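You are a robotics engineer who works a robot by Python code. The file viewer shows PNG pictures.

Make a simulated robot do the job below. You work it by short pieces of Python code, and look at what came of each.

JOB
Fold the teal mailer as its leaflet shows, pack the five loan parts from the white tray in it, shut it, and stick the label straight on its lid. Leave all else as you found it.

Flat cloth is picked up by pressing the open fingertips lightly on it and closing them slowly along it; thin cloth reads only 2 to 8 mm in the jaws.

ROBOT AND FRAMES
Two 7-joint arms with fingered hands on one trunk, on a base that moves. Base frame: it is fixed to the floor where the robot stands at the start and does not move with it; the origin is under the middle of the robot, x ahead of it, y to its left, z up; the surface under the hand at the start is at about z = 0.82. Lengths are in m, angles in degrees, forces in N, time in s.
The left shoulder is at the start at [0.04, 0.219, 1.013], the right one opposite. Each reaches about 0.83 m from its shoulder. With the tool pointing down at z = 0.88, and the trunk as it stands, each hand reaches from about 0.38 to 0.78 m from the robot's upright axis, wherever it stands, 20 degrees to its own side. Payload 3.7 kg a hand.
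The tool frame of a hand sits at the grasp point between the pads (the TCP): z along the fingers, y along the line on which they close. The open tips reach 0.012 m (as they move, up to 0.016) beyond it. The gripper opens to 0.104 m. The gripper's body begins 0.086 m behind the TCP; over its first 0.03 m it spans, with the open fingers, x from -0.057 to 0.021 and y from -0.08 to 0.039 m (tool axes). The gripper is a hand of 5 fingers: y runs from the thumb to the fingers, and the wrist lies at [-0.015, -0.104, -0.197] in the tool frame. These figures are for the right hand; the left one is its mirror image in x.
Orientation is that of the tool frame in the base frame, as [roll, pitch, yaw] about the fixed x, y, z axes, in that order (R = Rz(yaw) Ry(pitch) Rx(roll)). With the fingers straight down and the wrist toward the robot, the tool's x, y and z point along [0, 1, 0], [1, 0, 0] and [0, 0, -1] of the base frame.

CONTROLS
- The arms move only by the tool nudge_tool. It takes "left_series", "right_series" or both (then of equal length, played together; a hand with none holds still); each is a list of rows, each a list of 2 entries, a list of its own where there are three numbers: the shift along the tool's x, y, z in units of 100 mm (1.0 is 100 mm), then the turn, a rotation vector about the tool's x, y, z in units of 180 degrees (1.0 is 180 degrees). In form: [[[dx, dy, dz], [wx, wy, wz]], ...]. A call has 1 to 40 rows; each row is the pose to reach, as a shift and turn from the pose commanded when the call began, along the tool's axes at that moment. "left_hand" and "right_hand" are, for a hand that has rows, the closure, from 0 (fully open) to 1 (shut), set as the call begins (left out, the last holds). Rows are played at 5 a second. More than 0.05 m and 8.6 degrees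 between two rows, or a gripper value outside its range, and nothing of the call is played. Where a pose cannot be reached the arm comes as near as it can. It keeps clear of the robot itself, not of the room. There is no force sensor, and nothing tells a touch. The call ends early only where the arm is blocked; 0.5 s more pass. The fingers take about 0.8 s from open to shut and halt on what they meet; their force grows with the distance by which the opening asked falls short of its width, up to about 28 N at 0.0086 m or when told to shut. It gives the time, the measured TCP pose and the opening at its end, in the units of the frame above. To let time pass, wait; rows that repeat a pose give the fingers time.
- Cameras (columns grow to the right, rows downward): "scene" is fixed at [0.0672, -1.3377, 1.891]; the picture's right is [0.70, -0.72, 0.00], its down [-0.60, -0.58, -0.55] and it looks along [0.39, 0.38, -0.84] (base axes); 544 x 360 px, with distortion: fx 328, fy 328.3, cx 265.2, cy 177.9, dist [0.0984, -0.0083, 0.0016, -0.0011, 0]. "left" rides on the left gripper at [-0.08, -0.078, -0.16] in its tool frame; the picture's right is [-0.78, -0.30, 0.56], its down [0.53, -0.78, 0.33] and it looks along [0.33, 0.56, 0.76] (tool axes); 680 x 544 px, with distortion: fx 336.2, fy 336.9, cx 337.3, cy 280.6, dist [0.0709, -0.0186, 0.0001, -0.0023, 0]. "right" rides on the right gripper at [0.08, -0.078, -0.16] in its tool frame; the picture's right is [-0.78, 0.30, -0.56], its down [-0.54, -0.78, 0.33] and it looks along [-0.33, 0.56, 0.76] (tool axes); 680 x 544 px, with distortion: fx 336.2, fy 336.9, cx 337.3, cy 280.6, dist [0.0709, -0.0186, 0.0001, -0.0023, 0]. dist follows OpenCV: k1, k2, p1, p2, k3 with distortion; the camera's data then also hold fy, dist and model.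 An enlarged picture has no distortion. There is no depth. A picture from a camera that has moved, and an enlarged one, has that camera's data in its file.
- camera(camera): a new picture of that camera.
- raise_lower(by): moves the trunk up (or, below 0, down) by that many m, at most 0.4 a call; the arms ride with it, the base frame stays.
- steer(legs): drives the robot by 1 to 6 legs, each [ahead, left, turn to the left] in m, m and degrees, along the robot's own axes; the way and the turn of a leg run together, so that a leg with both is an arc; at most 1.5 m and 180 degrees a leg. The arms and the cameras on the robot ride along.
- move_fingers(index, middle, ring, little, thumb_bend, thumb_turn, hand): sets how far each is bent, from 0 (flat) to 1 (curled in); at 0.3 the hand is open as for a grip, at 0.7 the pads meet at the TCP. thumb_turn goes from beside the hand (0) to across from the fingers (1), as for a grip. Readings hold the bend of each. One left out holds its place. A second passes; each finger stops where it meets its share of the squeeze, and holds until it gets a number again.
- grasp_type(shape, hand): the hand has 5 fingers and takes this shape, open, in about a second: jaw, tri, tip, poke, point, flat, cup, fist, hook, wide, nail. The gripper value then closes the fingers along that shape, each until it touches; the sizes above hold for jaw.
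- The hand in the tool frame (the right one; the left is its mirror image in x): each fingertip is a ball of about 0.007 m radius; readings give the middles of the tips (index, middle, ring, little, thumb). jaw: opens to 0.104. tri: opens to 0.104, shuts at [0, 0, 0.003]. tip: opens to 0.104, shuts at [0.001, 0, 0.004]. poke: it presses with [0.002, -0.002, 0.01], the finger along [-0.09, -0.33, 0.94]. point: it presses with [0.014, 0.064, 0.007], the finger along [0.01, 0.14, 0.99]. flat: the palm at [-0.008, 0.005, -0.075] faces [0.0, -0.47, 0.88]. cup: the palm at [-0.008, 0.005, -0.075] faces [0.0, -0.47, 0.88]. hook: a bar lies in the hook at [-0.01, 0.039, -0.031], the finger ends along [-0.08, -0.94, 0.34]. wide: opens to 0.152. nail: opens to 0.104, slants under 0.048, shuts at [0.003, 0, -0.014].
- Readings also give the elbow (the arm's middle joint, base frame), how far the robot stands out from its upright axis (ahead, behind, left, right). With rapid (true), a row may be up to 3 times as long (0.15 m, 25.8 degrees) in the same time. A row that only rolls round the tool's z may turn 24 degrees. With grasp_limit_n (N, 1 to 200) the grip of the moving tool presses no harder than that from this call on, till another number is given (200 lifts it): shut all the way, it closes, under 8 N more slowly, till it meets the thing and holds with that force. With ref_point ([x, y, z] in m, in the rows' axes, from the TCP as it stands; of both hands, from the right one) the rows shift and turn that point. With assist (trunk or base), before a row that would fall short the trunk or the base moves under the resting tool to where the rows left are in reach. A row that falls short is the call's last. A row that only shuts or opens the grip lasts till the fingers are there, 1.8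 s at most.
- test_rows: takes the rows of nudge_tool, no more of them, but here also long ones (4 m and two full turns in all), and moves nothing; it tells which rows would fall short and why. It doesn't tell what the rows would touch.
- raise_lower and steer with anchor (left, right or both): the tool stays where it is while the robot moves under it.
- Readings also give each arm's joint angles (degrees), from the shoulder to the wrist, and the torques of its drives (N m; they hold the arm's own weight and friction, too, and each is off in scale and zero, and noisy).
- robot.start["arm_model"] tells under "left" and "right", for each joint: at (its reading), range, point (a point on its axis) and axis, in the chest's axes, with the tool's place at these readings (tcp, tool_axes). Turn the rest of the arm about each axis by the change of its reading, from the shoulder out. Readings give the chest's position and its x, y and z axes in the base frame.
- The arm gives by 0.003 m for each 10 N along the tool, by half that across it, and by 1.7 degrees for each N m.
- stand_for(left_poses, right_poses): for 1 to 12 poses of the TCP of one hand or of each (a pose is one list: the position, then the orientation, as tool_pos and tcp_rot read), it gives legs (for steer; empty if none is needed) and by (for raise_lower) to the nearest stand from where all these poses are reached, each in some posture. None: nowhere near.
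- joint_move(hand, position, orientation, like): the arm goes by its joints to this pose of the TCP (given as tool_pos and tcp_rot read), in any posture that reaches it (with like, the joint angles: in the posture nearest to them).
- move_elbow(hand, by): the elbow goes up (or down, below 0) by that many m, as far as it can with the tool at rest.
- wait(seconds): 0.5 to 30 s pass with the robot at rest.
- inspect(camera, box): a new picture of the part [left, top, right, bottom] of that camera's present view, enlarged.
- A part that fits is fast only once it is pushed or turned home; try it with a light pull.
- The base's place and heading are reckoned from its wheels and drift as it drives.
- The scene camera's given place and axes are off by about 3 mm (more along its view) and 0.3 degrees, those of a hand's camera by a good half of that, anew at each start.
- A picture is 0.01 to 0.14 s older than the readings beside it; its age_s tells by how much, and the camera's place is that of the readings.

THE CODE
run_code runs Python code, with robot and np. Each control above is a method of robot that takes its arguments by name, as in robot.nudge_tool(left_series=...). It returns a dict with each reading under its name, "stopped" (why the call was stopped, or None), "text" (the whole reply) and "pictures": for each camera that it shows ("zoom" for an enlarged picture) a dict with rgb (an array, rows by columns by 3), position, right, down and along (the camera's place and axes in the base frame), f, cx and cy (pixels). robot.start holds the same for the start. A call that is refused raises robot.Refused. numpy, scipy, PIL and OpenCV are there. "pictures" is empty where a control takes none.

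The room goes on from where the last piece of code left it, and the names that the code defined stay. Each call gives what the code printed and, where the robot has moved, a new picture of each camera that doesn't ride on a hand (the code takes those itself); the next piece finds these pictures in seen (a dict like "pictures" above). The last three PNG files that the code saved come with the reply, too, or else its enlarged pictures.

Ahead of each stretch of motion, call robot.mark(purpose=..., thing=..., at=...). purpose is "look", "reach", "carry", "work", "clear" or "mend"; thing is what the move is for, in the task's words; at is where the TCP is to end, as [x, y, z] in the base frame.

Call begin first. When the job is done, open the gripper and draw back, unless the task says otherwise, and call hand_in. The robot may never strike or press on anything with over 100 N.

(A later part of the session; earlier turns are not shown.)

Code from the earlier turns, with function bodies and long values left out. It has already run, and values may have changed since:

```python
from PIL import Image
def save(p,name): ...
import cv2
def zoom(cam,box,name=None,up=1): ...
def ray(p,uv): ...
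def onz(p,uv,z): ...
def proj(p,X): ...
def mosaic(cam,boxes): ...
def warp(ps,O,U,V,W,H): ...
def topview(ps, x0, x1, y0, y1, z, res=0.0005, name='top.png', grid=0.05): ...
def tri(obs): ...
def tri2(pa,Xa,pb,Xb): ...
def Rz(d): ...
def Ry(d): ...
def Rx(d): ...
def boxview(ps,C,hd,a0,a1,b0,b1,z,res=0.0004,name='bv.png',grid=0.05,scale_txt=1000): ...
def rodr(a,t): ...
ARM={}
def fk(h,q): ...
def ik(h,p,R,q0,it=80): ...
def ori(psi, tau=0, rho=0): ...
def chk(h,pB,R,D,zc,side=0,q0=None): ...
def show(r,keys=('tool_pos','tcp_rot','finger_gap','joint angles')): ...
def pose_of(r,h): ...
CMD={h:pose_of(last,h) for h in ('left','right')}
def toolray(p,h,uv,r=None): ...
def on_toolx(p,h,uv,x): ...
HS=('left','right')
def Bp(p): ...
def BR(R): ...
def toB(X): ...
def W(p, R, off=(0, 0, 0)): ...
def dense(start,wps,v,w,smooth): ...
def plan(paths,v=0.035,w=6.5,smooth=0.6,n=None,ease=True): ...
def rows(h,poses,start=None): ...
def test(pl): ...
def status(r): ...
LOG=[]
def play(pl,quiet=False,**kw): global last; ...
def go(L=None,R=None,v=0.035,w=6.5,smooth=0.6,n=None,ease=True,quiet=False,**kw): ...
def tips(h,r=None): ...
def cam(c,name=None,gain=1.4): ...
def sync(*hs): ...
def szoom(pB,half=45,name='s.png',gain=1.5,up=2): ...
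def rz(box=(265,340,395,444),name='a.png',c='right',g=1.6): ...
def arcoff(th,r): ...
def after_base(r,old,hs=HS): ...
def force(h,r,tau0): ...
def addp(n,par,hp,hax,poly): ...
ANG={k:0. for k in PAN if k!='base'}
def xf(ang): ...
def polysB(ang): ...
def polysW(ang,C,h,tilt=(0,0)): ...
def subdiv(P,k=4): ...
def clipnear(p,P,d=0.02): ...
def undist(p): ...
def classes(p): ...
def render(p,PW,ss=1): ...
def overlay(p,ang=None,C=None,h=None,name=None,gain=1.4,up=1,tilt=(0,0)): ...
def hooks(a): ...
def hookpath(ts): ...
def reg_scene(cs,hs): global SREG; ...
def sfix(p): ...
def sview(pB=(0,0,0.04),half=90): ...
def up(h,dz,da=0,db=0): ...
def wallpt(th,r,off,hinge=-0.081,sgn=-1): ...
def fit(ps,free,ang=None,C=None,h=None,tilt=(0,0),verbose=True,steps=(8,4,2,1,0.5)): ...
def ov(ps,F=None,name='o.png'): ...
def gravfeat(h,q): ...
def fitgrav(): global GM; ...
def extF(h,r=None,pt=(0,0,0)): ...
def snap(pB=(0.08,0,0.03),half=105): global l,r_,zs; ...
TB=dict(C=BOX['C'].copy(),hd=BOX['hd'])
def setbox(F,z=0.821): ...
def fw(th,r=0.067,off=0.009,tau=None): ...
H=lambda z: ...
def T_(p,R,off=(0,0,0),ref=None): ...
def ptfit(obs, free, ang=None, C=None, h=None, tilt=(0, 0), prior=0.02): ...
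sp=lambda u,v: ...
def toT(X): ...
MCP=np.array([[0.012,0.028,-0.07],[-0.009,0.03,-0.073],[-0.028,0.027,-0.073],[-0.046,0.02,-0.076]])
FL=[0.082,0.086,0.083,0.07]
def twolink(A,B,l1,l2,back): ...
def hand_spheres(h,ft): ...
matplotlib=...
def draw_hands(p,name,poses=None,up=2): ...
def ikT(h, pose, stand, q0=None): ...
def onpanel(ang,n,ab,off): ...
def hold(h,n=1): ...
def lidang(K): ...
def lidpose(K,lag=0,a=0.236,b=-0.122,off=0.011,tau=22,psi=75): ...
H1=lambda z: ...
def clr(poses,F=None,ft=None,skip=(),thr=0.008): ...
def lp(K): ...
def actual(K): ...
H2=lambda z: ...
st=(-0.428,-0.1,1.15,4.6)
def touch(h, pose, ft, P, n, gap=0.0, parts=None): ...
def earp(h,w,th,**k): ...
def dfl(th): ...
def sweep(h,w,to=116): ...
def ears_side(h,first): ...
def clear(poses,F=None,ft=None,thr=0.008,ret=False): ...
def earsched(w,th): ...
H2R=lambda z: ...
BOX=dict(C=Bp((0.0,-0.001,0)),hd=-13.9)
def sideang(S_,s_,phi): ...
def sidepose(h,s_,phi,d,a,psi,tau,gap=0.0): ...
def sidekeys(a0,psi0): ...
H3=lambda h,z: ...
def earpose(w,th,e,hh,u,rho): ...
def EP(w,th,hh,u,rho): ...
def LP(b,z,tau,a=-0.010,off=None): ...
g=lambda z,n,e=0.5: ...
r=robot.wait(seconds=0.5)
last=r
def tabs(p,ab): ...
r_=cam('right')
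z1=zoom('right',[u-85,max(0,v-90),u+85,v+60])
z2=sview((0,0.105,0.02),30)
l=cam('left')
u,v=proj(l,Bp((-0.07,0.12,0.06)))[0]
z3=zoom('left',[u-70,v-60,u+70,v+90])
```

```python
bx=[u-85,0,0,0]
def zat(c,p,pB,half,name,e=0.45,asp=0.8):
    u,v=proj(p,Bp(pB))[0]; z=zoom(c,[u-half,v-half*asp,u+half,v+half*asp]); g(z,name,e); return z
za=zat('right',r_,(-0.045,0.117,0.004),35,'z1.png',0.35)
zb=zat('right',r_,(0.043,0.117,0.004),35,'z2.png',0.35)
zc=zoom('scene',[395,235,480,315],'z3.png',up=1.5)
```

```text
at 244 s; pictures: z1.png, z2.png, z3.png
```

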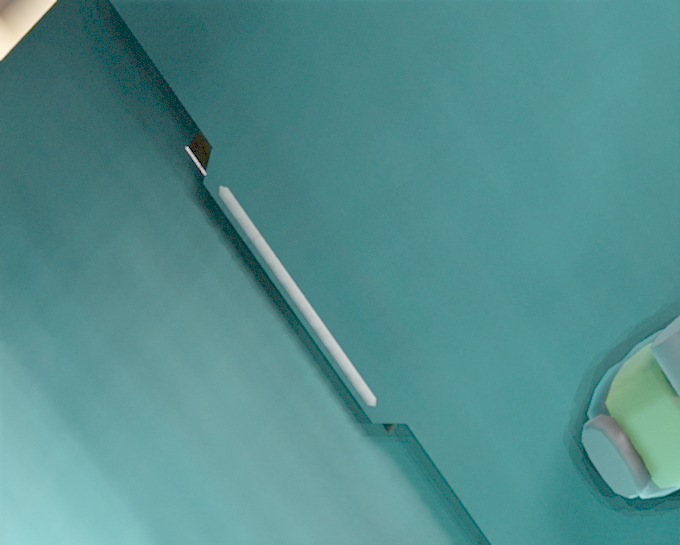

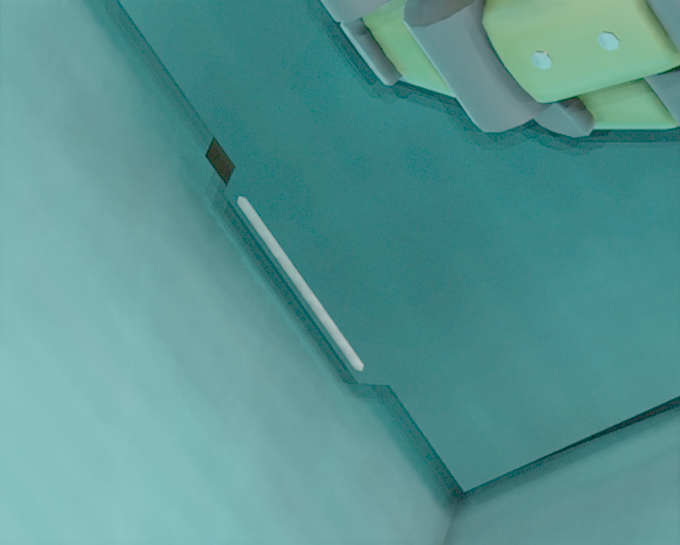

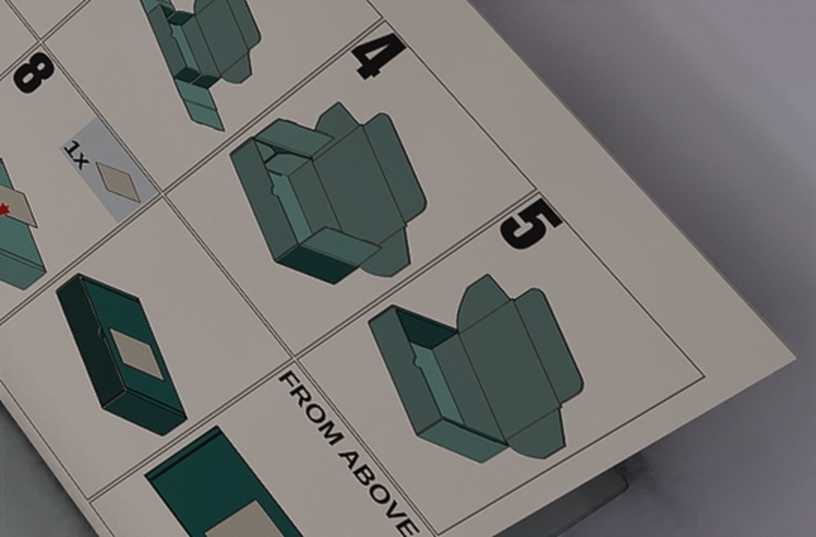

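```python
r=robot.wait(seconds=0.5); last=r; print(r['left_finger_gap'],r['left_bend'],np.round(tips('left',r)*1000,1).tolist(), extF('left',r), extF('right',r))
r_=cam('right')
za=zat('right',r_,(-0.045,0.117,0.004),28,'z1.png',0.35)
zb=sview((-0.04,0.115,0.006),10); g(zb,'z2.png',0.35)
l=cam('left'); z3=zat('left',l,(-0.075,0.121,0.078),25,'z3.png',0.5)
```

```text
0.0144 [0.65, 0.65, 0.65, 0.67, 0.66, 1.0] [[-13.9, 108.8, 32.1], [2.7, 107.0, 32.8], [19.2, 107.2, 36.7], [34.0, 109.0, 47.6], [-8.0, 129.3, 34.2]] [ 3.9 -2.3 -5.5] [-0.7  0.4 -0.6]
at 244 s; pictures: scene, z1.png, z2.png, z3.png
```

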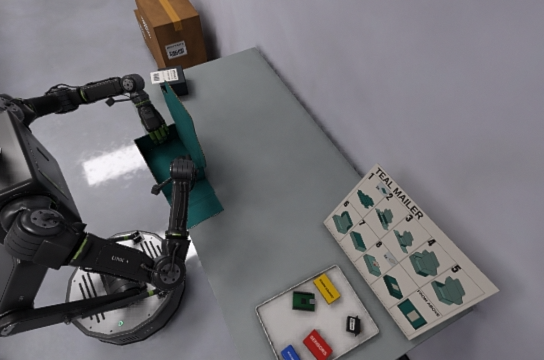

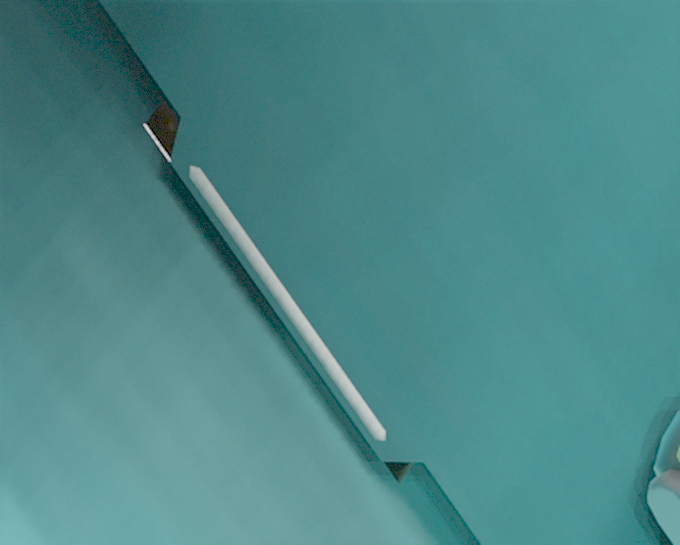

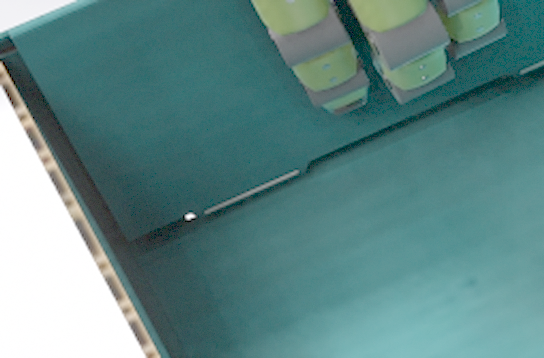

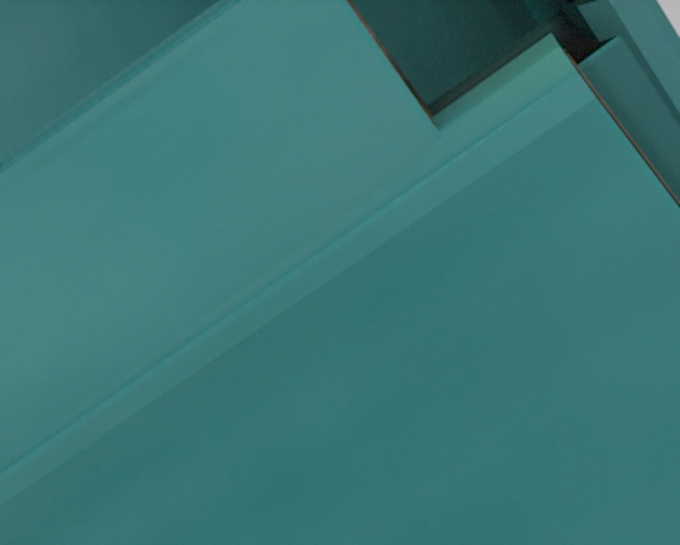

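```python
r=robot.wait(seconds=1.0); last=r; print(r['left_finger_gap'],r['left_bend'],np.round(tips('left',r)*1000,1).tolist(), extF('left',r), extF('right',r))
r_=cam('right')
za=zat('right',r_,(-0.045,0.117,0.004),28,'z1.png',0.35)
zb=zat('right',r_,(0.043,0.117,0.004),28,'z2.png',0.35)
zc=sview((-0.04,0.115,0.006),10); g(zc,'z3.png',0.35)
```

```text
0.0143 [0.65, 0.65, 0.65, 0.67, 0.66, 1.0] [[-13.7, 108.5, 32.2], [2.7, 108.0, 32.8], [19.4, 107.0, 36.8], [34.2, 108.7, 47.7], [-9.0, 129.0, 34.8]] [ 3.3 -1.8 -4.5] [-0.8  0.8 -0.2]
at 245 s; pictures: scene, z1.png, z2.png, z3.png
```

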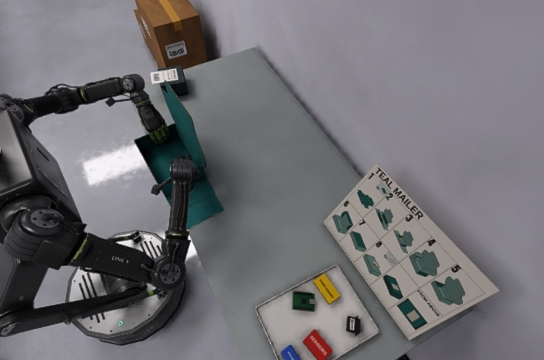

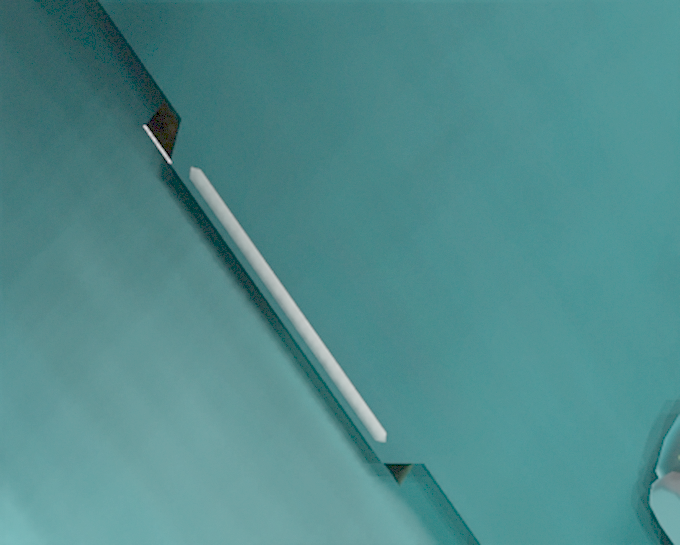

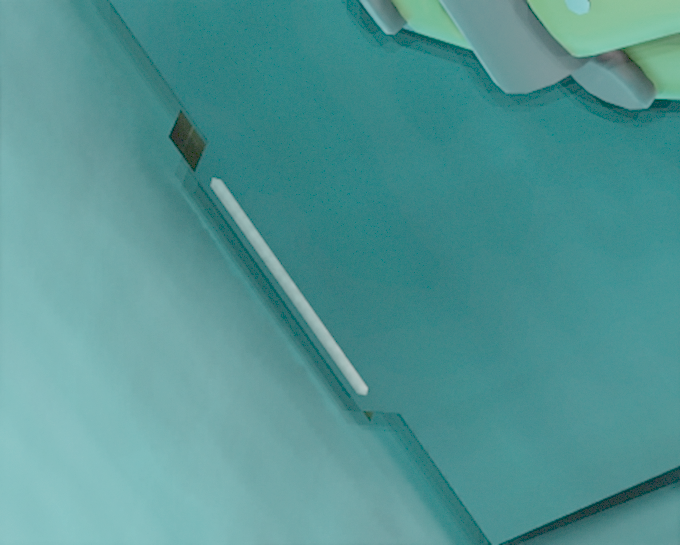

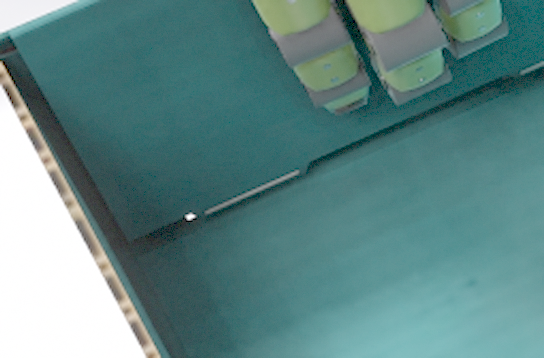

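```python
print(BOX,TB,st)
ANG.update(sL=90,rL=90,iL=90,eFL=90,eKL=90,F=88,K=88,lid=-1,eFR=85,eKR=85)
S=snap((0.0,0.0,0.04),80);F_=fit(S,['x','y','h','F','K','lid']); ov(S,F_)
```

```text
{'C': array([ 0.3664, -0.5362,  0.821 ]), 'hd': -13.9} {'C': array([ 0.3817, -0.5295,  0.821 ]), 'hd': -17.06} (-0.428, -0.1, 1.15, 4.6)
fit loss 3923/239144 C in B [-1.5 -2.8  0. ] hd -13.70 tilt [0 0] {'F': 87.9, 'K': 86.3, 'lid': 2.5}
at 245 s; pictures: o.png
```

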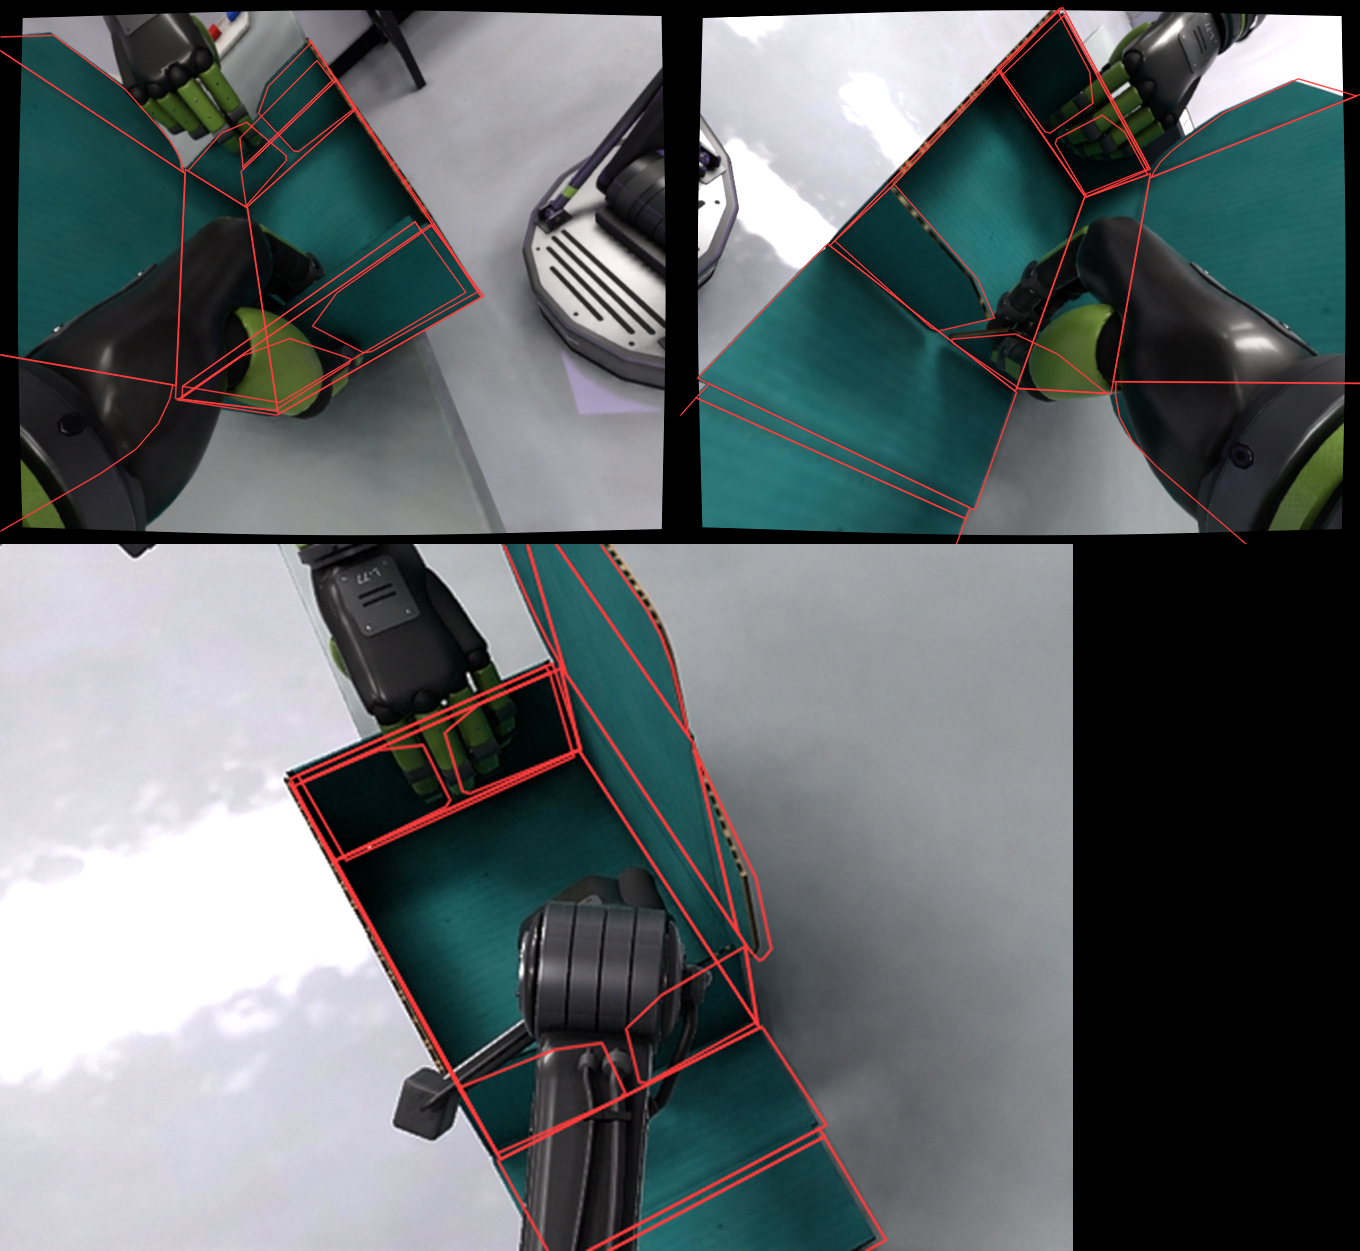

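```python
setbox((dict(F=88,K=87,lid=1),F_[1],F_[2]))
B0=dict(C=BOX['C'].copy(),hd=BOX['hd'])
print(np.round(toT(BOX['C']),4))
def boxat(a,b,hrel):
    BOX['C']=TB['C']+Rz(TB['hd'])@[a,b,0]; BOX['hd']=TB['hd']+hrel
for bb in (-0.02,-0.12,-0.2):
    boxat(-0.022,bb,-1.5); print('box b',bb)
    q=None
    for k in sidekeys(-0.056,40)[::2]+[sidekeys(-0.056,40)[-1]]:
        p,an=sidepose('right',*k); print('  ',k[:2],ikT('right',p,st))
    print('   L hold',ikT('left',W((-0.012,0.036,0.012),ori(-88)),st))
    print('   L pinch',ikT('left',W((-0.01,0.121,0.034),ori(-90,4)),st))
    print('   R pinch',ikT('right',W((-0.01,-0.121,0.034),ori(90,4)),st))
BOX.update(B0)
for h in HS: print(h,ARM[h]['rng'].round().tolist())
```

```text
[-0.014  -0.0137  0.    ]
box b -0.02
   (0, 0) err 0.000 mg  17 q [ -23   -6   33   88  124  -80 -120] elbz 0.85 wrist [ 0.14 -0.35  0.71]
   (22, 22) err 0.000 mg  22 q [ -25   -1   30  107  123  -75 -101] elbz 0.86 wrist [ 0.17 -0.37  0.81]
   (52, 29) err 0.000 mg  28 q [-16  14  20 116 115 -72 -77] elbz 0.85 wrist [ 0.26 -0.36  0.91]
   (82, 30) err 0.000 mg  30 q [  9  33  -5 114 107 -69 -58] elbz 0.89 wrist [ 0.36 -0.31  1.  ]
   (90, 48) err 0.000 mg  27 q [ 30  44 -30 117  98 -63 -42] elbz 0.96 wrist [ 0.38 -0.25  1.06]
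   (90, 76) err 0.000 mg  28 q [ 35  45 -39 116  94 -61 -39] elbz 0.97 wrist [ 0.38 -0.23  1.06]
   (90, 90) err 0.000 mg  29 q [ 34  45 -39 115  93 -60 -40] elbz 0.96 wrist [ 0.38 -0.23  1.05]
   L hold err 0.000 mg  40 q [ 54  42 -65 104  89 -67 -42] elbz 1.01 wrist [0.43 0.19 1.03]
   L pinch err 0.000 mg  42 q [ 50  52 -56 101 102 -73 -59] elbz 1.02 wrist [0.44 0.28 1.04]
   R pinch err 0.000 mg  30 q [ 50  45 -61 114  83 -62 -28] elbz 1.01 wrist [ 0.39 -0.19  1.04]
box b -0.12
   (0, 0) err 0.000 mg  23 q [ -16    2   46   77  123  -92 -113] elbz 0.84 wrist [ 0.13 -0.45  0.71]
   (22, 22) err 0.000 mg  27 q [-18   5  45  96 125 -88 -94] elbz 0.85 wrist [ 0.16 -0.46  0.81]
   (52, 29) err 0.000 mg  29 q [-13  20  33 105 123 -86 -77] elbz 0.86 wrist [ 0.25 -0.46  0.91]
   (82, 30) err 0.000 mg  34 q [  4  39   9 107 119 -81 -66] elbz 0.91 wrist [ 0.35 -0.41  1.  ]
   (90, 48) err 0.000 mg  31 q [ 17  51 -11 113 111 -73 -55] elbz 0.97 wrist [ 0.37 -0.35  1.06]
   (90, 76) err 0.000 mg  30 q [ 21  54 -20 114 106 -70 -53] elbz 0.98 wrist [ 0.38 -0.33  1.06]
   (90, 90) err 0.000 mg  31 q [ 20  53 -20 113 106 -69 -55] elbz 0.97 wrist [ 0.38 -0.33  1.05]
   L hold err 0.000 mg  43 q [ 58  27 -71 101  80 -65 -30] elbz 1.00 wrist [0.42 0.09 1.03]
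   L pinch err 0.000 mg  41 q [ 55  40 -63 103  93 -68 -45] elbz 1.01 wrist [0.43 0.18 1.04]
   R pinch err 0.000 mg  30 q [ 39  59 -48 114  94 -65 -45] elbz 1.02 wrist [ 0.38 -0.29  1.04]
box b -0.2
   (0, 0) err 0.000 mg  15 q [ -11   12   52   63  124 -100 -111] elbz 0.85 wrist [ 0.13 -0.52  0.71]
   (22, 22) err 0.000 mg  19 q [-13  14  51  82 128 -96 -93] elbz 0.85 wrist [ 0.16 -0.54  0.81]
   (52, 29) err 0.000 mg  20 q [-11  27  39  92 129 -95 -79] elbz 0.88 wrist [ 0.24 -0.54  0.91]
   (82, 30) err 0.000 mg  25 q [  2  45  15  96 126 -90 -73] elbz 0.93 wrist [ 0.35 -0.49  1.  ]
   (90, 48) err 0.000 mg  34 q [ 10  56   0 105 119 -81 -65] elbz 0.98 wrist [ 0.37 -0.43  1.06]
   (90, 76) err 0.000 mg  37 q [ 12  58  -6 107 115 -78 -64] elbz 0.99 wrist [ 0.37 -0.41  1.06]
   (90, 90) err 0.000 mg  38 q [ 11  58  -7 106 114 -77 -66] elbz 0.99 wrist [ 0.37 -0.41  1.05]
   L hold err 0.000 mg  38 q [ 60  15 -75  94  75 -63 -23] elbz 1.00 wrist [0.41 0.01 1.03]
   L pinch err 0.000 mg  43 q [ 58  29 -68 101  86 -65 -35] elbz 1.00 wrist [0.43 0.1  1.04]
   R pinch err 0.000 mg  35 q [ 27  67 -34 109 103 -69 -59] elbz 1.04 wrist [ 0.38 -0.37  1.04]
left [[-66.0, 170.0], [-23.0, 147.0], [-147.0, 147.0], [2.0, 144.0], [-164.0, 164.0], [-115.0, 115.0], [-172.0, 172.0]]
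right [[-66.0, 170.0], [-23.0, 147.0], [-147.0, 147.0], [2.0, 144.0], [-164.0, 164.0], [-115.0, 115.0], [-172.0, 172.0]]
at 245 s; pictures: none, as the robot has not moved
```

```python
def rigid(h,a,b,hrel,dz=0):
    C1=TB['C']+Rz(TB['hd'])@[a,b,0]; Rd=Rz(TB['hd']+hrel-BOX['hd']); p,R=CMD[h]
    return (C1+Rd@(p-BOX['C'])+[0,0,dz],Rd@R)
tg=(-0.022,-0.15,-1.5)
pl=plan({'left':[rigid('left',*tg,dz=0.0015)],'right':[rigid('right',*tg,dz=0.0005)]},v=0.022); print(len(pl['left']),test(pl)[:60])
robot.mark(purpose='carry',thing='teal mailer, so its right flap overhangs the table edge',at=list(map(float,pl['left'][-1][0])))
r=play(pl); boxat(*tg); print(extF('left'),extF('right'))
S=snap((0.0,-0.05,0.04),80);F_=fit(S,['x','y','h','F','K','lid']); ov(S,F_)
```

```text
8 every row is in reach
left fingertips at the last pose, as n
t=248.1 
  l B [-15.  -10.5  37.9] err [-1.5  1.1  2.4] 0.4deg gap 0.0133 q [ 42  28 -44 103  80 -83 -43] elb z 0.9473
  r B [  -7.4 -266.1   53.4] err [ 0.9 -1.3  0.1] 0.8deg gap 0.0 q [ 31  61 -34 117  88 -68 -53] elb z 1.02
[3.2 1.3 0. ] [-0.3  1.4 -3.7]
fit loss 3112/238896 C in B [0.1 1.9 0. ] hd -18.47 tilt [0 0] {'F': 88.4, 'K': 87.0, 'lid': 0.9}
at 248 s; pictures: scene, o.png
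```

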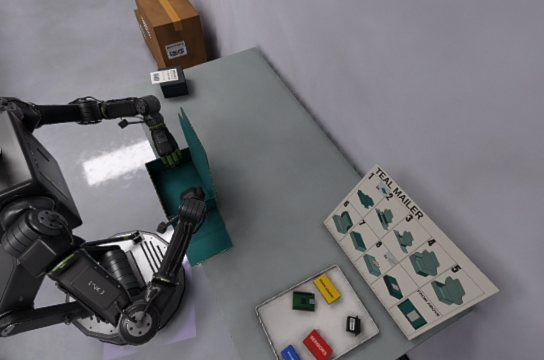

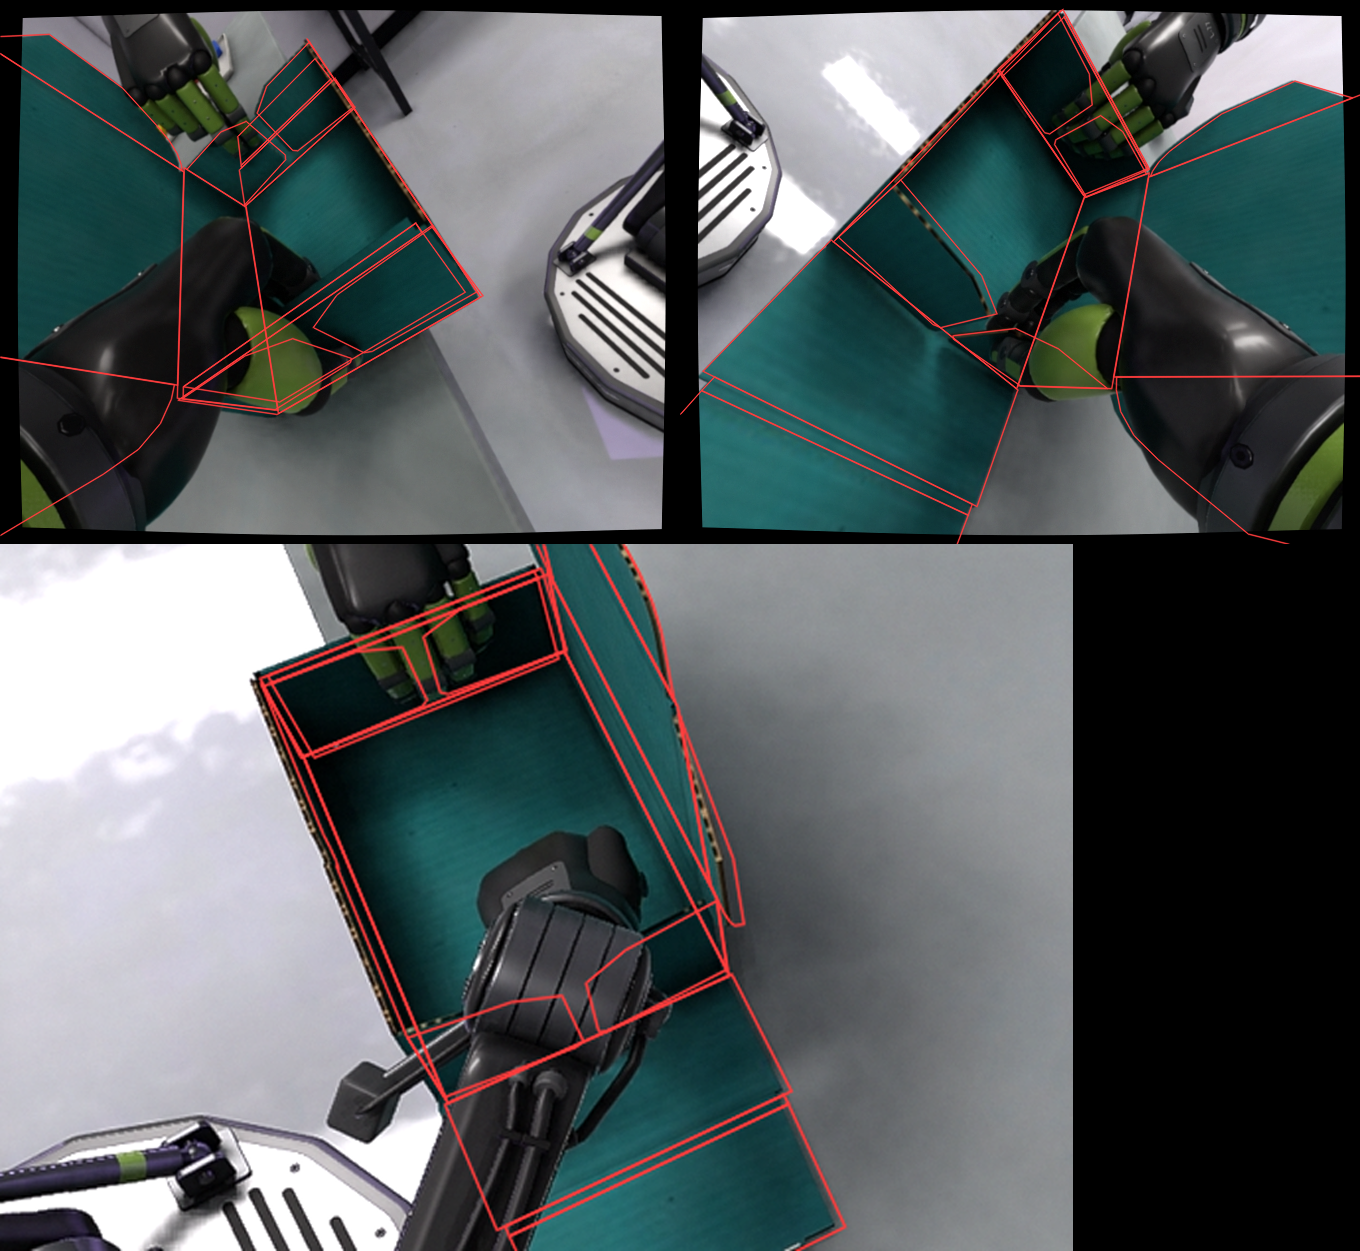

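```python
setbox((dict(F=88,K=87,lid=1),F_[1],F_[2]))
robot.mark(purpose='clear',thing='left wall of the teal mailer',at=list(map(float,CMD['left'][0])))
r=play({'left':hold('left',1)},left_hand=0.6); print(np.round(tips('left')*1000).tolist())
r_=cam('right')
za=zat('right',r_,(-0.045,0.117,0.004),28,'z1.png',0.35)
zb=zat('right',r_,(0.0,0.117,0.04),95,'z2.png',0.45)
zc=sview((0,0.115,0.03),32); g(zc,'z3.png',0.45)
```

```text
t=249.7 
  l B [ -9.2 122.9  38.2] err [-1.2  1.   2.7] 0.3deg gap 0.0443 q [ 42  28 -44 103  80 -83 -43] elb z 0.948
  r B [  19.3 -131.1   52.6] err [ 0.9 -1.2 -0.7] 0.8deg gap 0.0 q [ 31  61 -34 117  88 -68 -53] elb z 1.02
[[-15.0, 93.0, 36.0], [2.0, 94.0, 36.0], [18.0, 94.0, 40.0], [33.0, 92.0, 52.0], [-9.0, 151.0, 33.0]]
at 250 s; pictures: scene, z1.png, z2.png, z3.png
```

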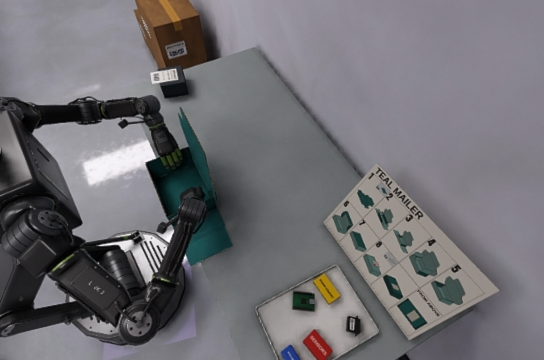

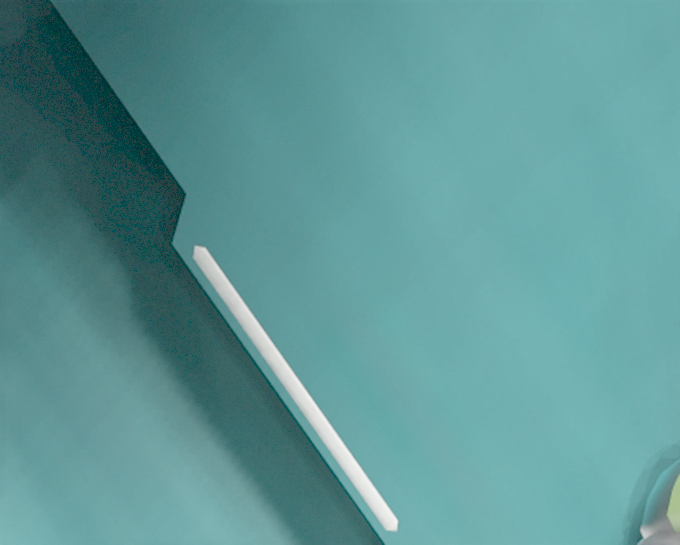

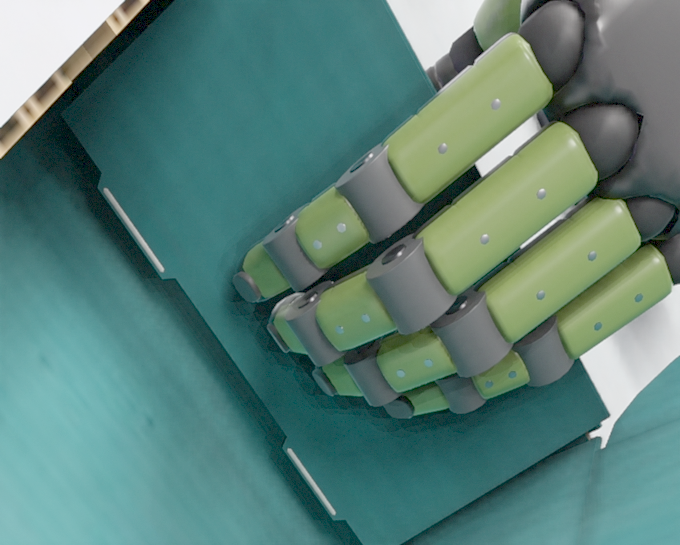

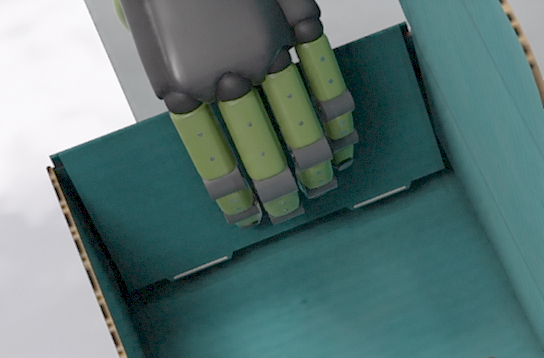

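```python
l=cam('left')
z1=zat('right',r_,(0.078,0.122,0.08),22,'z1.png',0.5)
z2=sview((-0.078,0.122,0.078),7); g(z2,'z2.png',0.5)
z3=zat('left',l,(-0.078,0.122,0.08),32,'z3.png',0.5)
print(toB(r_['position']),toB(l['position']),toB(z2['position']))
```

```text
[-0.0911 -0.2152  0.1891] [-0.086   0.2132  0.1912] [-0.0309 -0.7085  1.073 ]
at 250 s; pictures: z1.png, z2.png, z3.png
```

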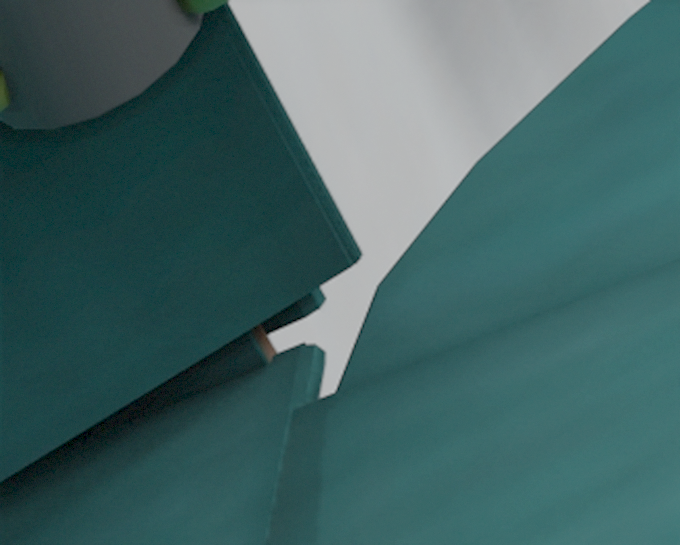

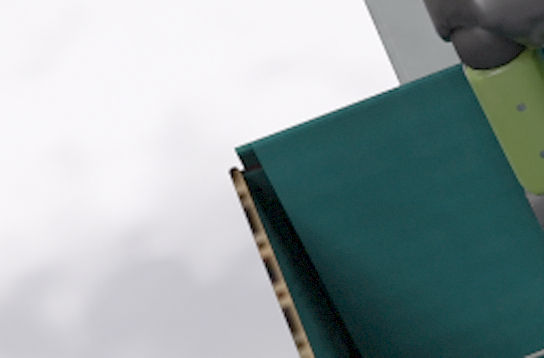

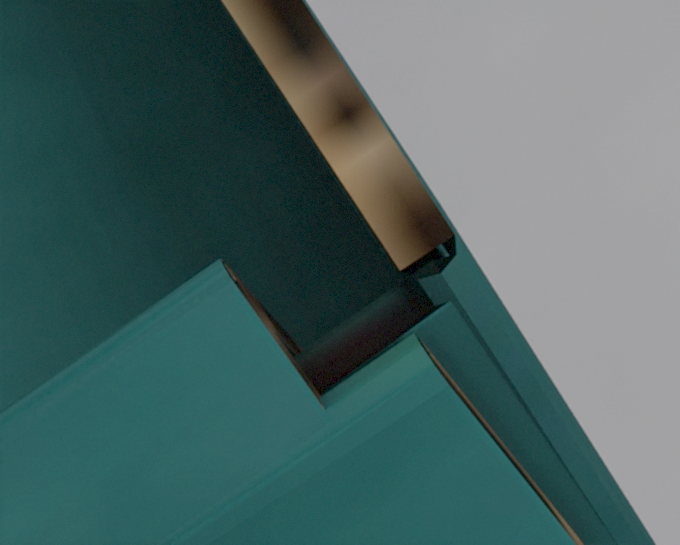

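```python
def ona(p,uv,a):
    o=toB(p['position']); v=ray(p,uv)[0]@Rz(BOX['hd']); return (o+v*(a-o[0])/v[0])*1000
A=ona(z1,(359,254),0.078); Bq=ona(z1,(322,293),0.0825); Kq=ona(z1,(320,348),0.085); print(A.round(1),Bq.round(1),Kq.round(1))
def onb(p,uv,b):
    o=toB(p['position']); v=ray(p,uv)[0]@Rz(BOX['hd']); return (o+v*(b-o[1])/v[1])*1000
for nm,uv in (('i corner',(359,254)),('wall top',(322,293)),('K top',(320,348))): print(nm,onb(z1,uv,0.126).round(1))
for nm,uv in (('i corner',(222,261)),('r corner',(325,405)),('wall top',(415,337)),('F top',(398,270)),('F top o',(455,237))): print('L',nm,onb(z3,uv,0.126).round(1), (toB(onz(z3,uv,0.902)[0])*1000).round(1))
```

```text
[ 78.  123.3  81.1] [ 82.5 129.2  76. ] [ 85.  126.7  75. ]
i corner [ 79.4 126.   80.2]
wall top [ 80.9 126.   77. ]
K top [ 84.6 126.   75.2]
L i corner [-75.4 126.   89.2] [-74.5 119.   81. ]
L r corner [-74.8 126.   78.8] [-75.1 127.7  81. ]
L wall top [-79.  126.   79.2] [-79.1 127.4  81. ]
L F top [-80.  126.   83.1] [-79.9 124.3  81. ]
L F top o [-82.3 126.   82.8] [-82.2 124.5  81. ]
at 250 s; pictures: none, as the robot has not moved
```

```python
print(MCP,FL)
import matplotlib; matplotlib.use('Agg')
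```

```text
[[ 0.012  0.028 -0.07 ]
 [-0.009  0.03  -0.073]
 [-0.028  0.027 -0.073]
 [-0.046  0.02  -0.076]] [0.082, 0.086, 0.083, 0.07]
Traceback (most recent call last):
  File "code110", line 2, in <module>
    import matplotlib; matplotlib.use('Agg')
    ^^^^^^^^^^^^^^^^^
ModuleNotFoundError: No module named 'matplotlib'
at 250 s; pictures: none, as the robot has not moved
```

```python
ftp=np.array([[-0.006,0.011,0.004],[0.011,0.011,0.004],[0.027,0.012,0],[0.042,0.014,-0.012],[0,-0.011,0.003]])
im=np.full((700,1500,3),255,np.uint8)
for k,tau in enumerate((0,15,28)):
    p,R=W((0,0.1215,0.012),ori(-90,tau),ftp[:2].mean(0)*[1,0,1]); s,nm=hand_spheres('left',ftp); X=toB(p+s[:,:3]@R.T)
    P=lambda b,z:(int(250+500*k-(b-0.12)*3500),int(660-z*3500))
    for x,rr,n in zip(X,s[:,3],nm):
        if n in('cam','rod'): continue
        cv2.circle(im,P(x[1],x[2]),int(rr*3500),{'palm':(0,0,0),'thenar':(0,160,0),'thumb':(0,160,0),'little':(200,200,200)}.get(n,(0,0,255)),1)
    cv2.polylines(im,[np.array([P(0.05,0.001),P(0.1245,0.001),P(0.1245,0.08),P(0.12,0.084),P(0.1145,0.005)])],False,(255,0,0),7)
Image.fromarray(im).save('z1.png')
zz=zat('right',r_,(0.0,0.14,0.11),110,'z2.png',0.6)
```

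```text
Traceback (most recent call last):
  File "code111", line 11, in <module>
    zz=zat('right',r_,(0.0,0.14,0.11),110,'z2.png',0.6)
  File "code101", line 3, in zat
    u,v=proj(p,Bp(pB))[0]; z=zoom(c,[u-half,v-half*asp,u+half,v+half*asp]); g(z,name,e); return z
                             ~~~~^^^^^^^^^^^^^^^^^^^^^^^^^^^^^^^^^^^^^^^^^
  File "code2", line 4, in zoom
    r=robot.inspect(camera=cam,box=list(box)); p=r['pictures']['zoom']
Refused: -21.402629081255213 is not a number from 0 to 544
at 250 s; pictures: z1.png
```

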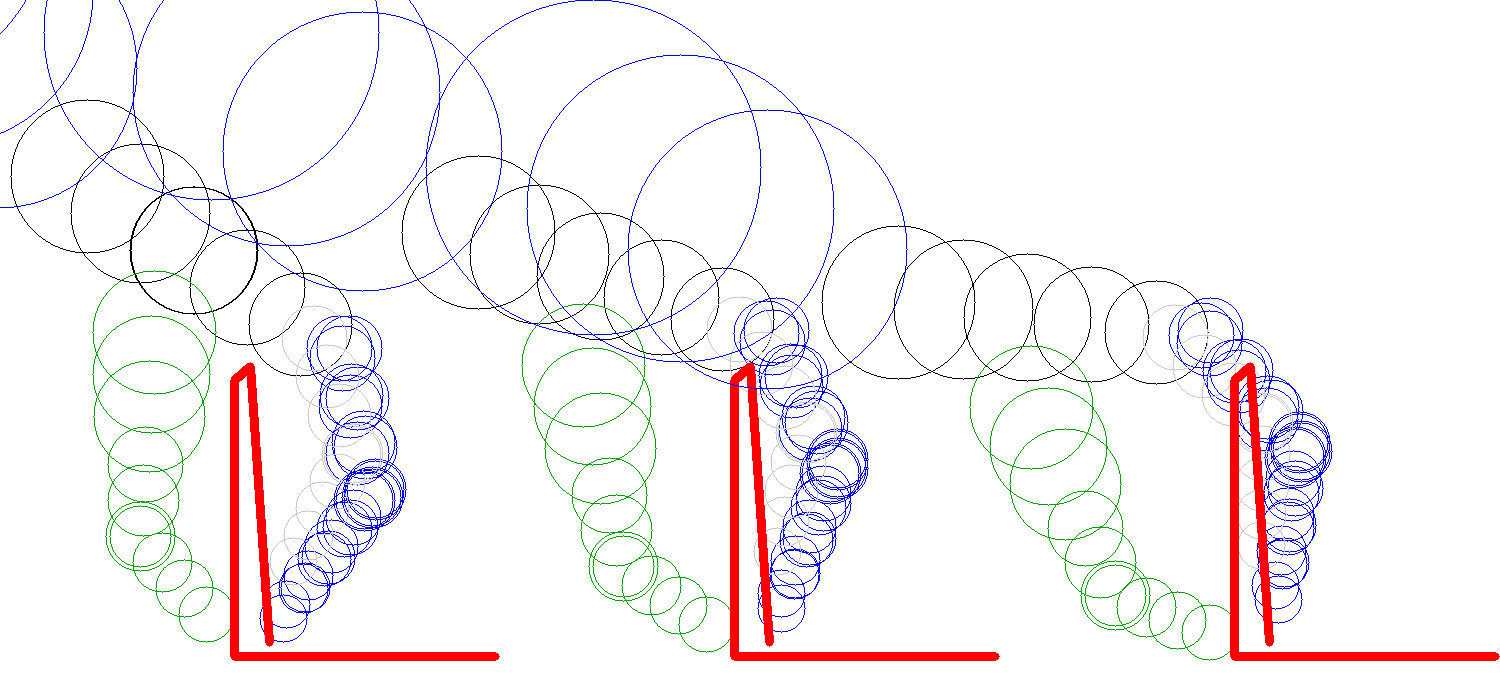

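```python
robot.mark(purpose='mend',thing='left inner wall of the teal mailer (tabs not yet in the slots)',at=list(map(float,Bp((-0.01,0.096,0.01)))))
r=robot.grasp_type(shape='hook',hand='left'); last=r; LOG.append(r); status(r)
print(r['left_fingertips'],r['left_bend']); print(np.round(tips('left')*1000).tolist())
S=snap((0.0,0.09,0.05),55); ov(S)
```

```text
t=251.5 
  l B [ -9.1 121.6  37.6] err [-1.1 -0.4  2.1] 2.0deg gap 0.04 q [ 42  28 -43 103  81 -83 -45] elb z 0.948
  r B [  20.7 -132.9   53.5] err [ 2.4 -2.9  0.2] 0.5deg gap 0.0 q [ 31  61 -34 117  88 -68 -53] elb z 1.02
[[-0.0087, 0.043, -0.0152], [0.0101, 0.0402, -0.0097], [0.0279, 0.0351, -0.0128], [0.0469, 0.03, -0.0272], [-0.0621, 0.0383, -0.0388]] [0.48, 0.5, 0.53, 0.57, 0.33, 0.18]
[[-20.0, 80.0, 56.0], [-1.0, 82.0, 51.0], [17.0, 87.0, 53.0], [36.0, 92.0, 68.0], [-73.0, 89.0, 79.0]]
at 252 s; pictures: scene, o.png
```

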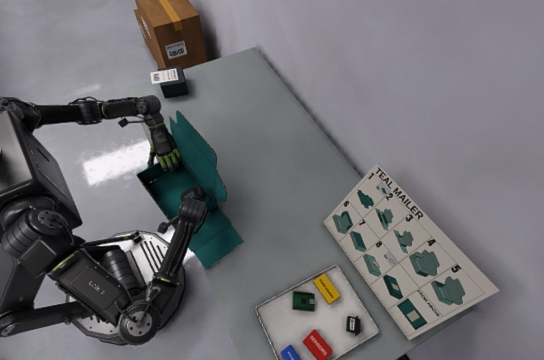

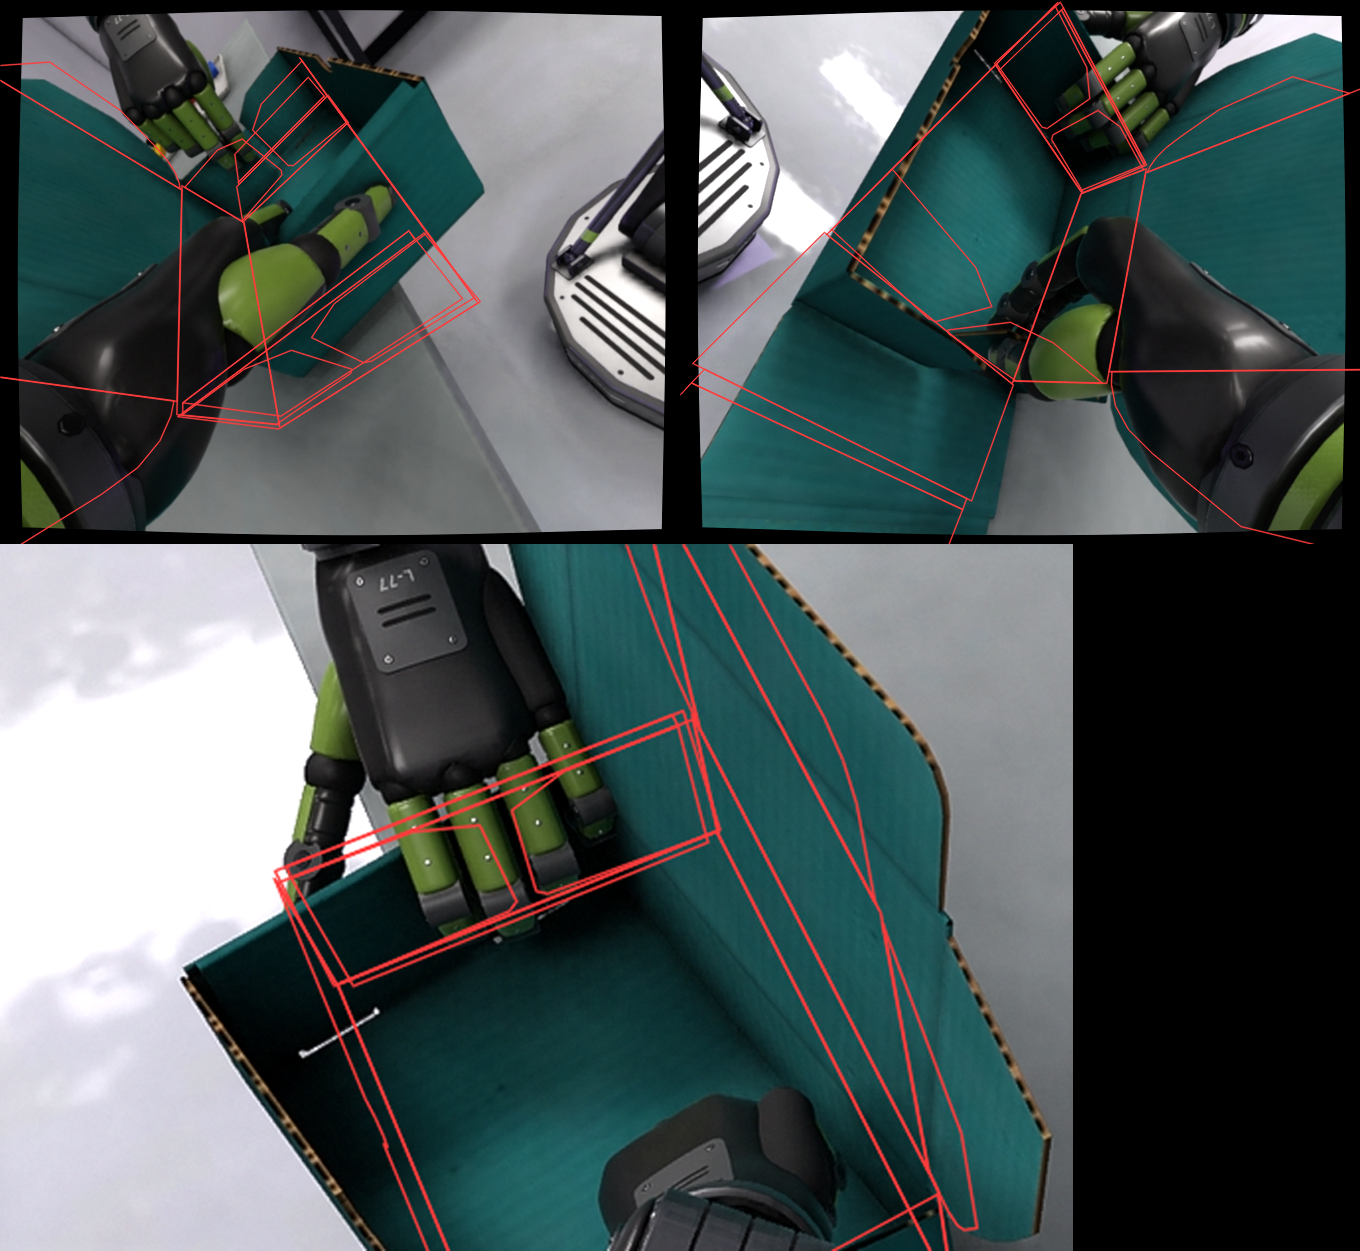

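```python
print(extF('left'),extF('right'))
z1=sview((-0.07,0.09,0.04),22); g(z1,'z1.png',0.45)
z2=zoom('right',[250,0,420,136]); g(z2,'z2.png',0.45)
C=Bp((-0.022,-0.022,0)); 
F_=fit(S,['x','y','h','F','K','lid'],C=C,h=BOX['hd']+11); ov(S,F_)
```

```text
[ 8.6  0.3 -3.7] [-3.1  2.7 -2.1]
fit loss 7822/282978 C in B [-13.2 -34.9   0. ] hd -6.99 tilt [0 0] {'F': 83.8, 'K': 89.9, 'lid': -7.5}
at 252 s; pictures: z1.png, z2.png, o.png
```

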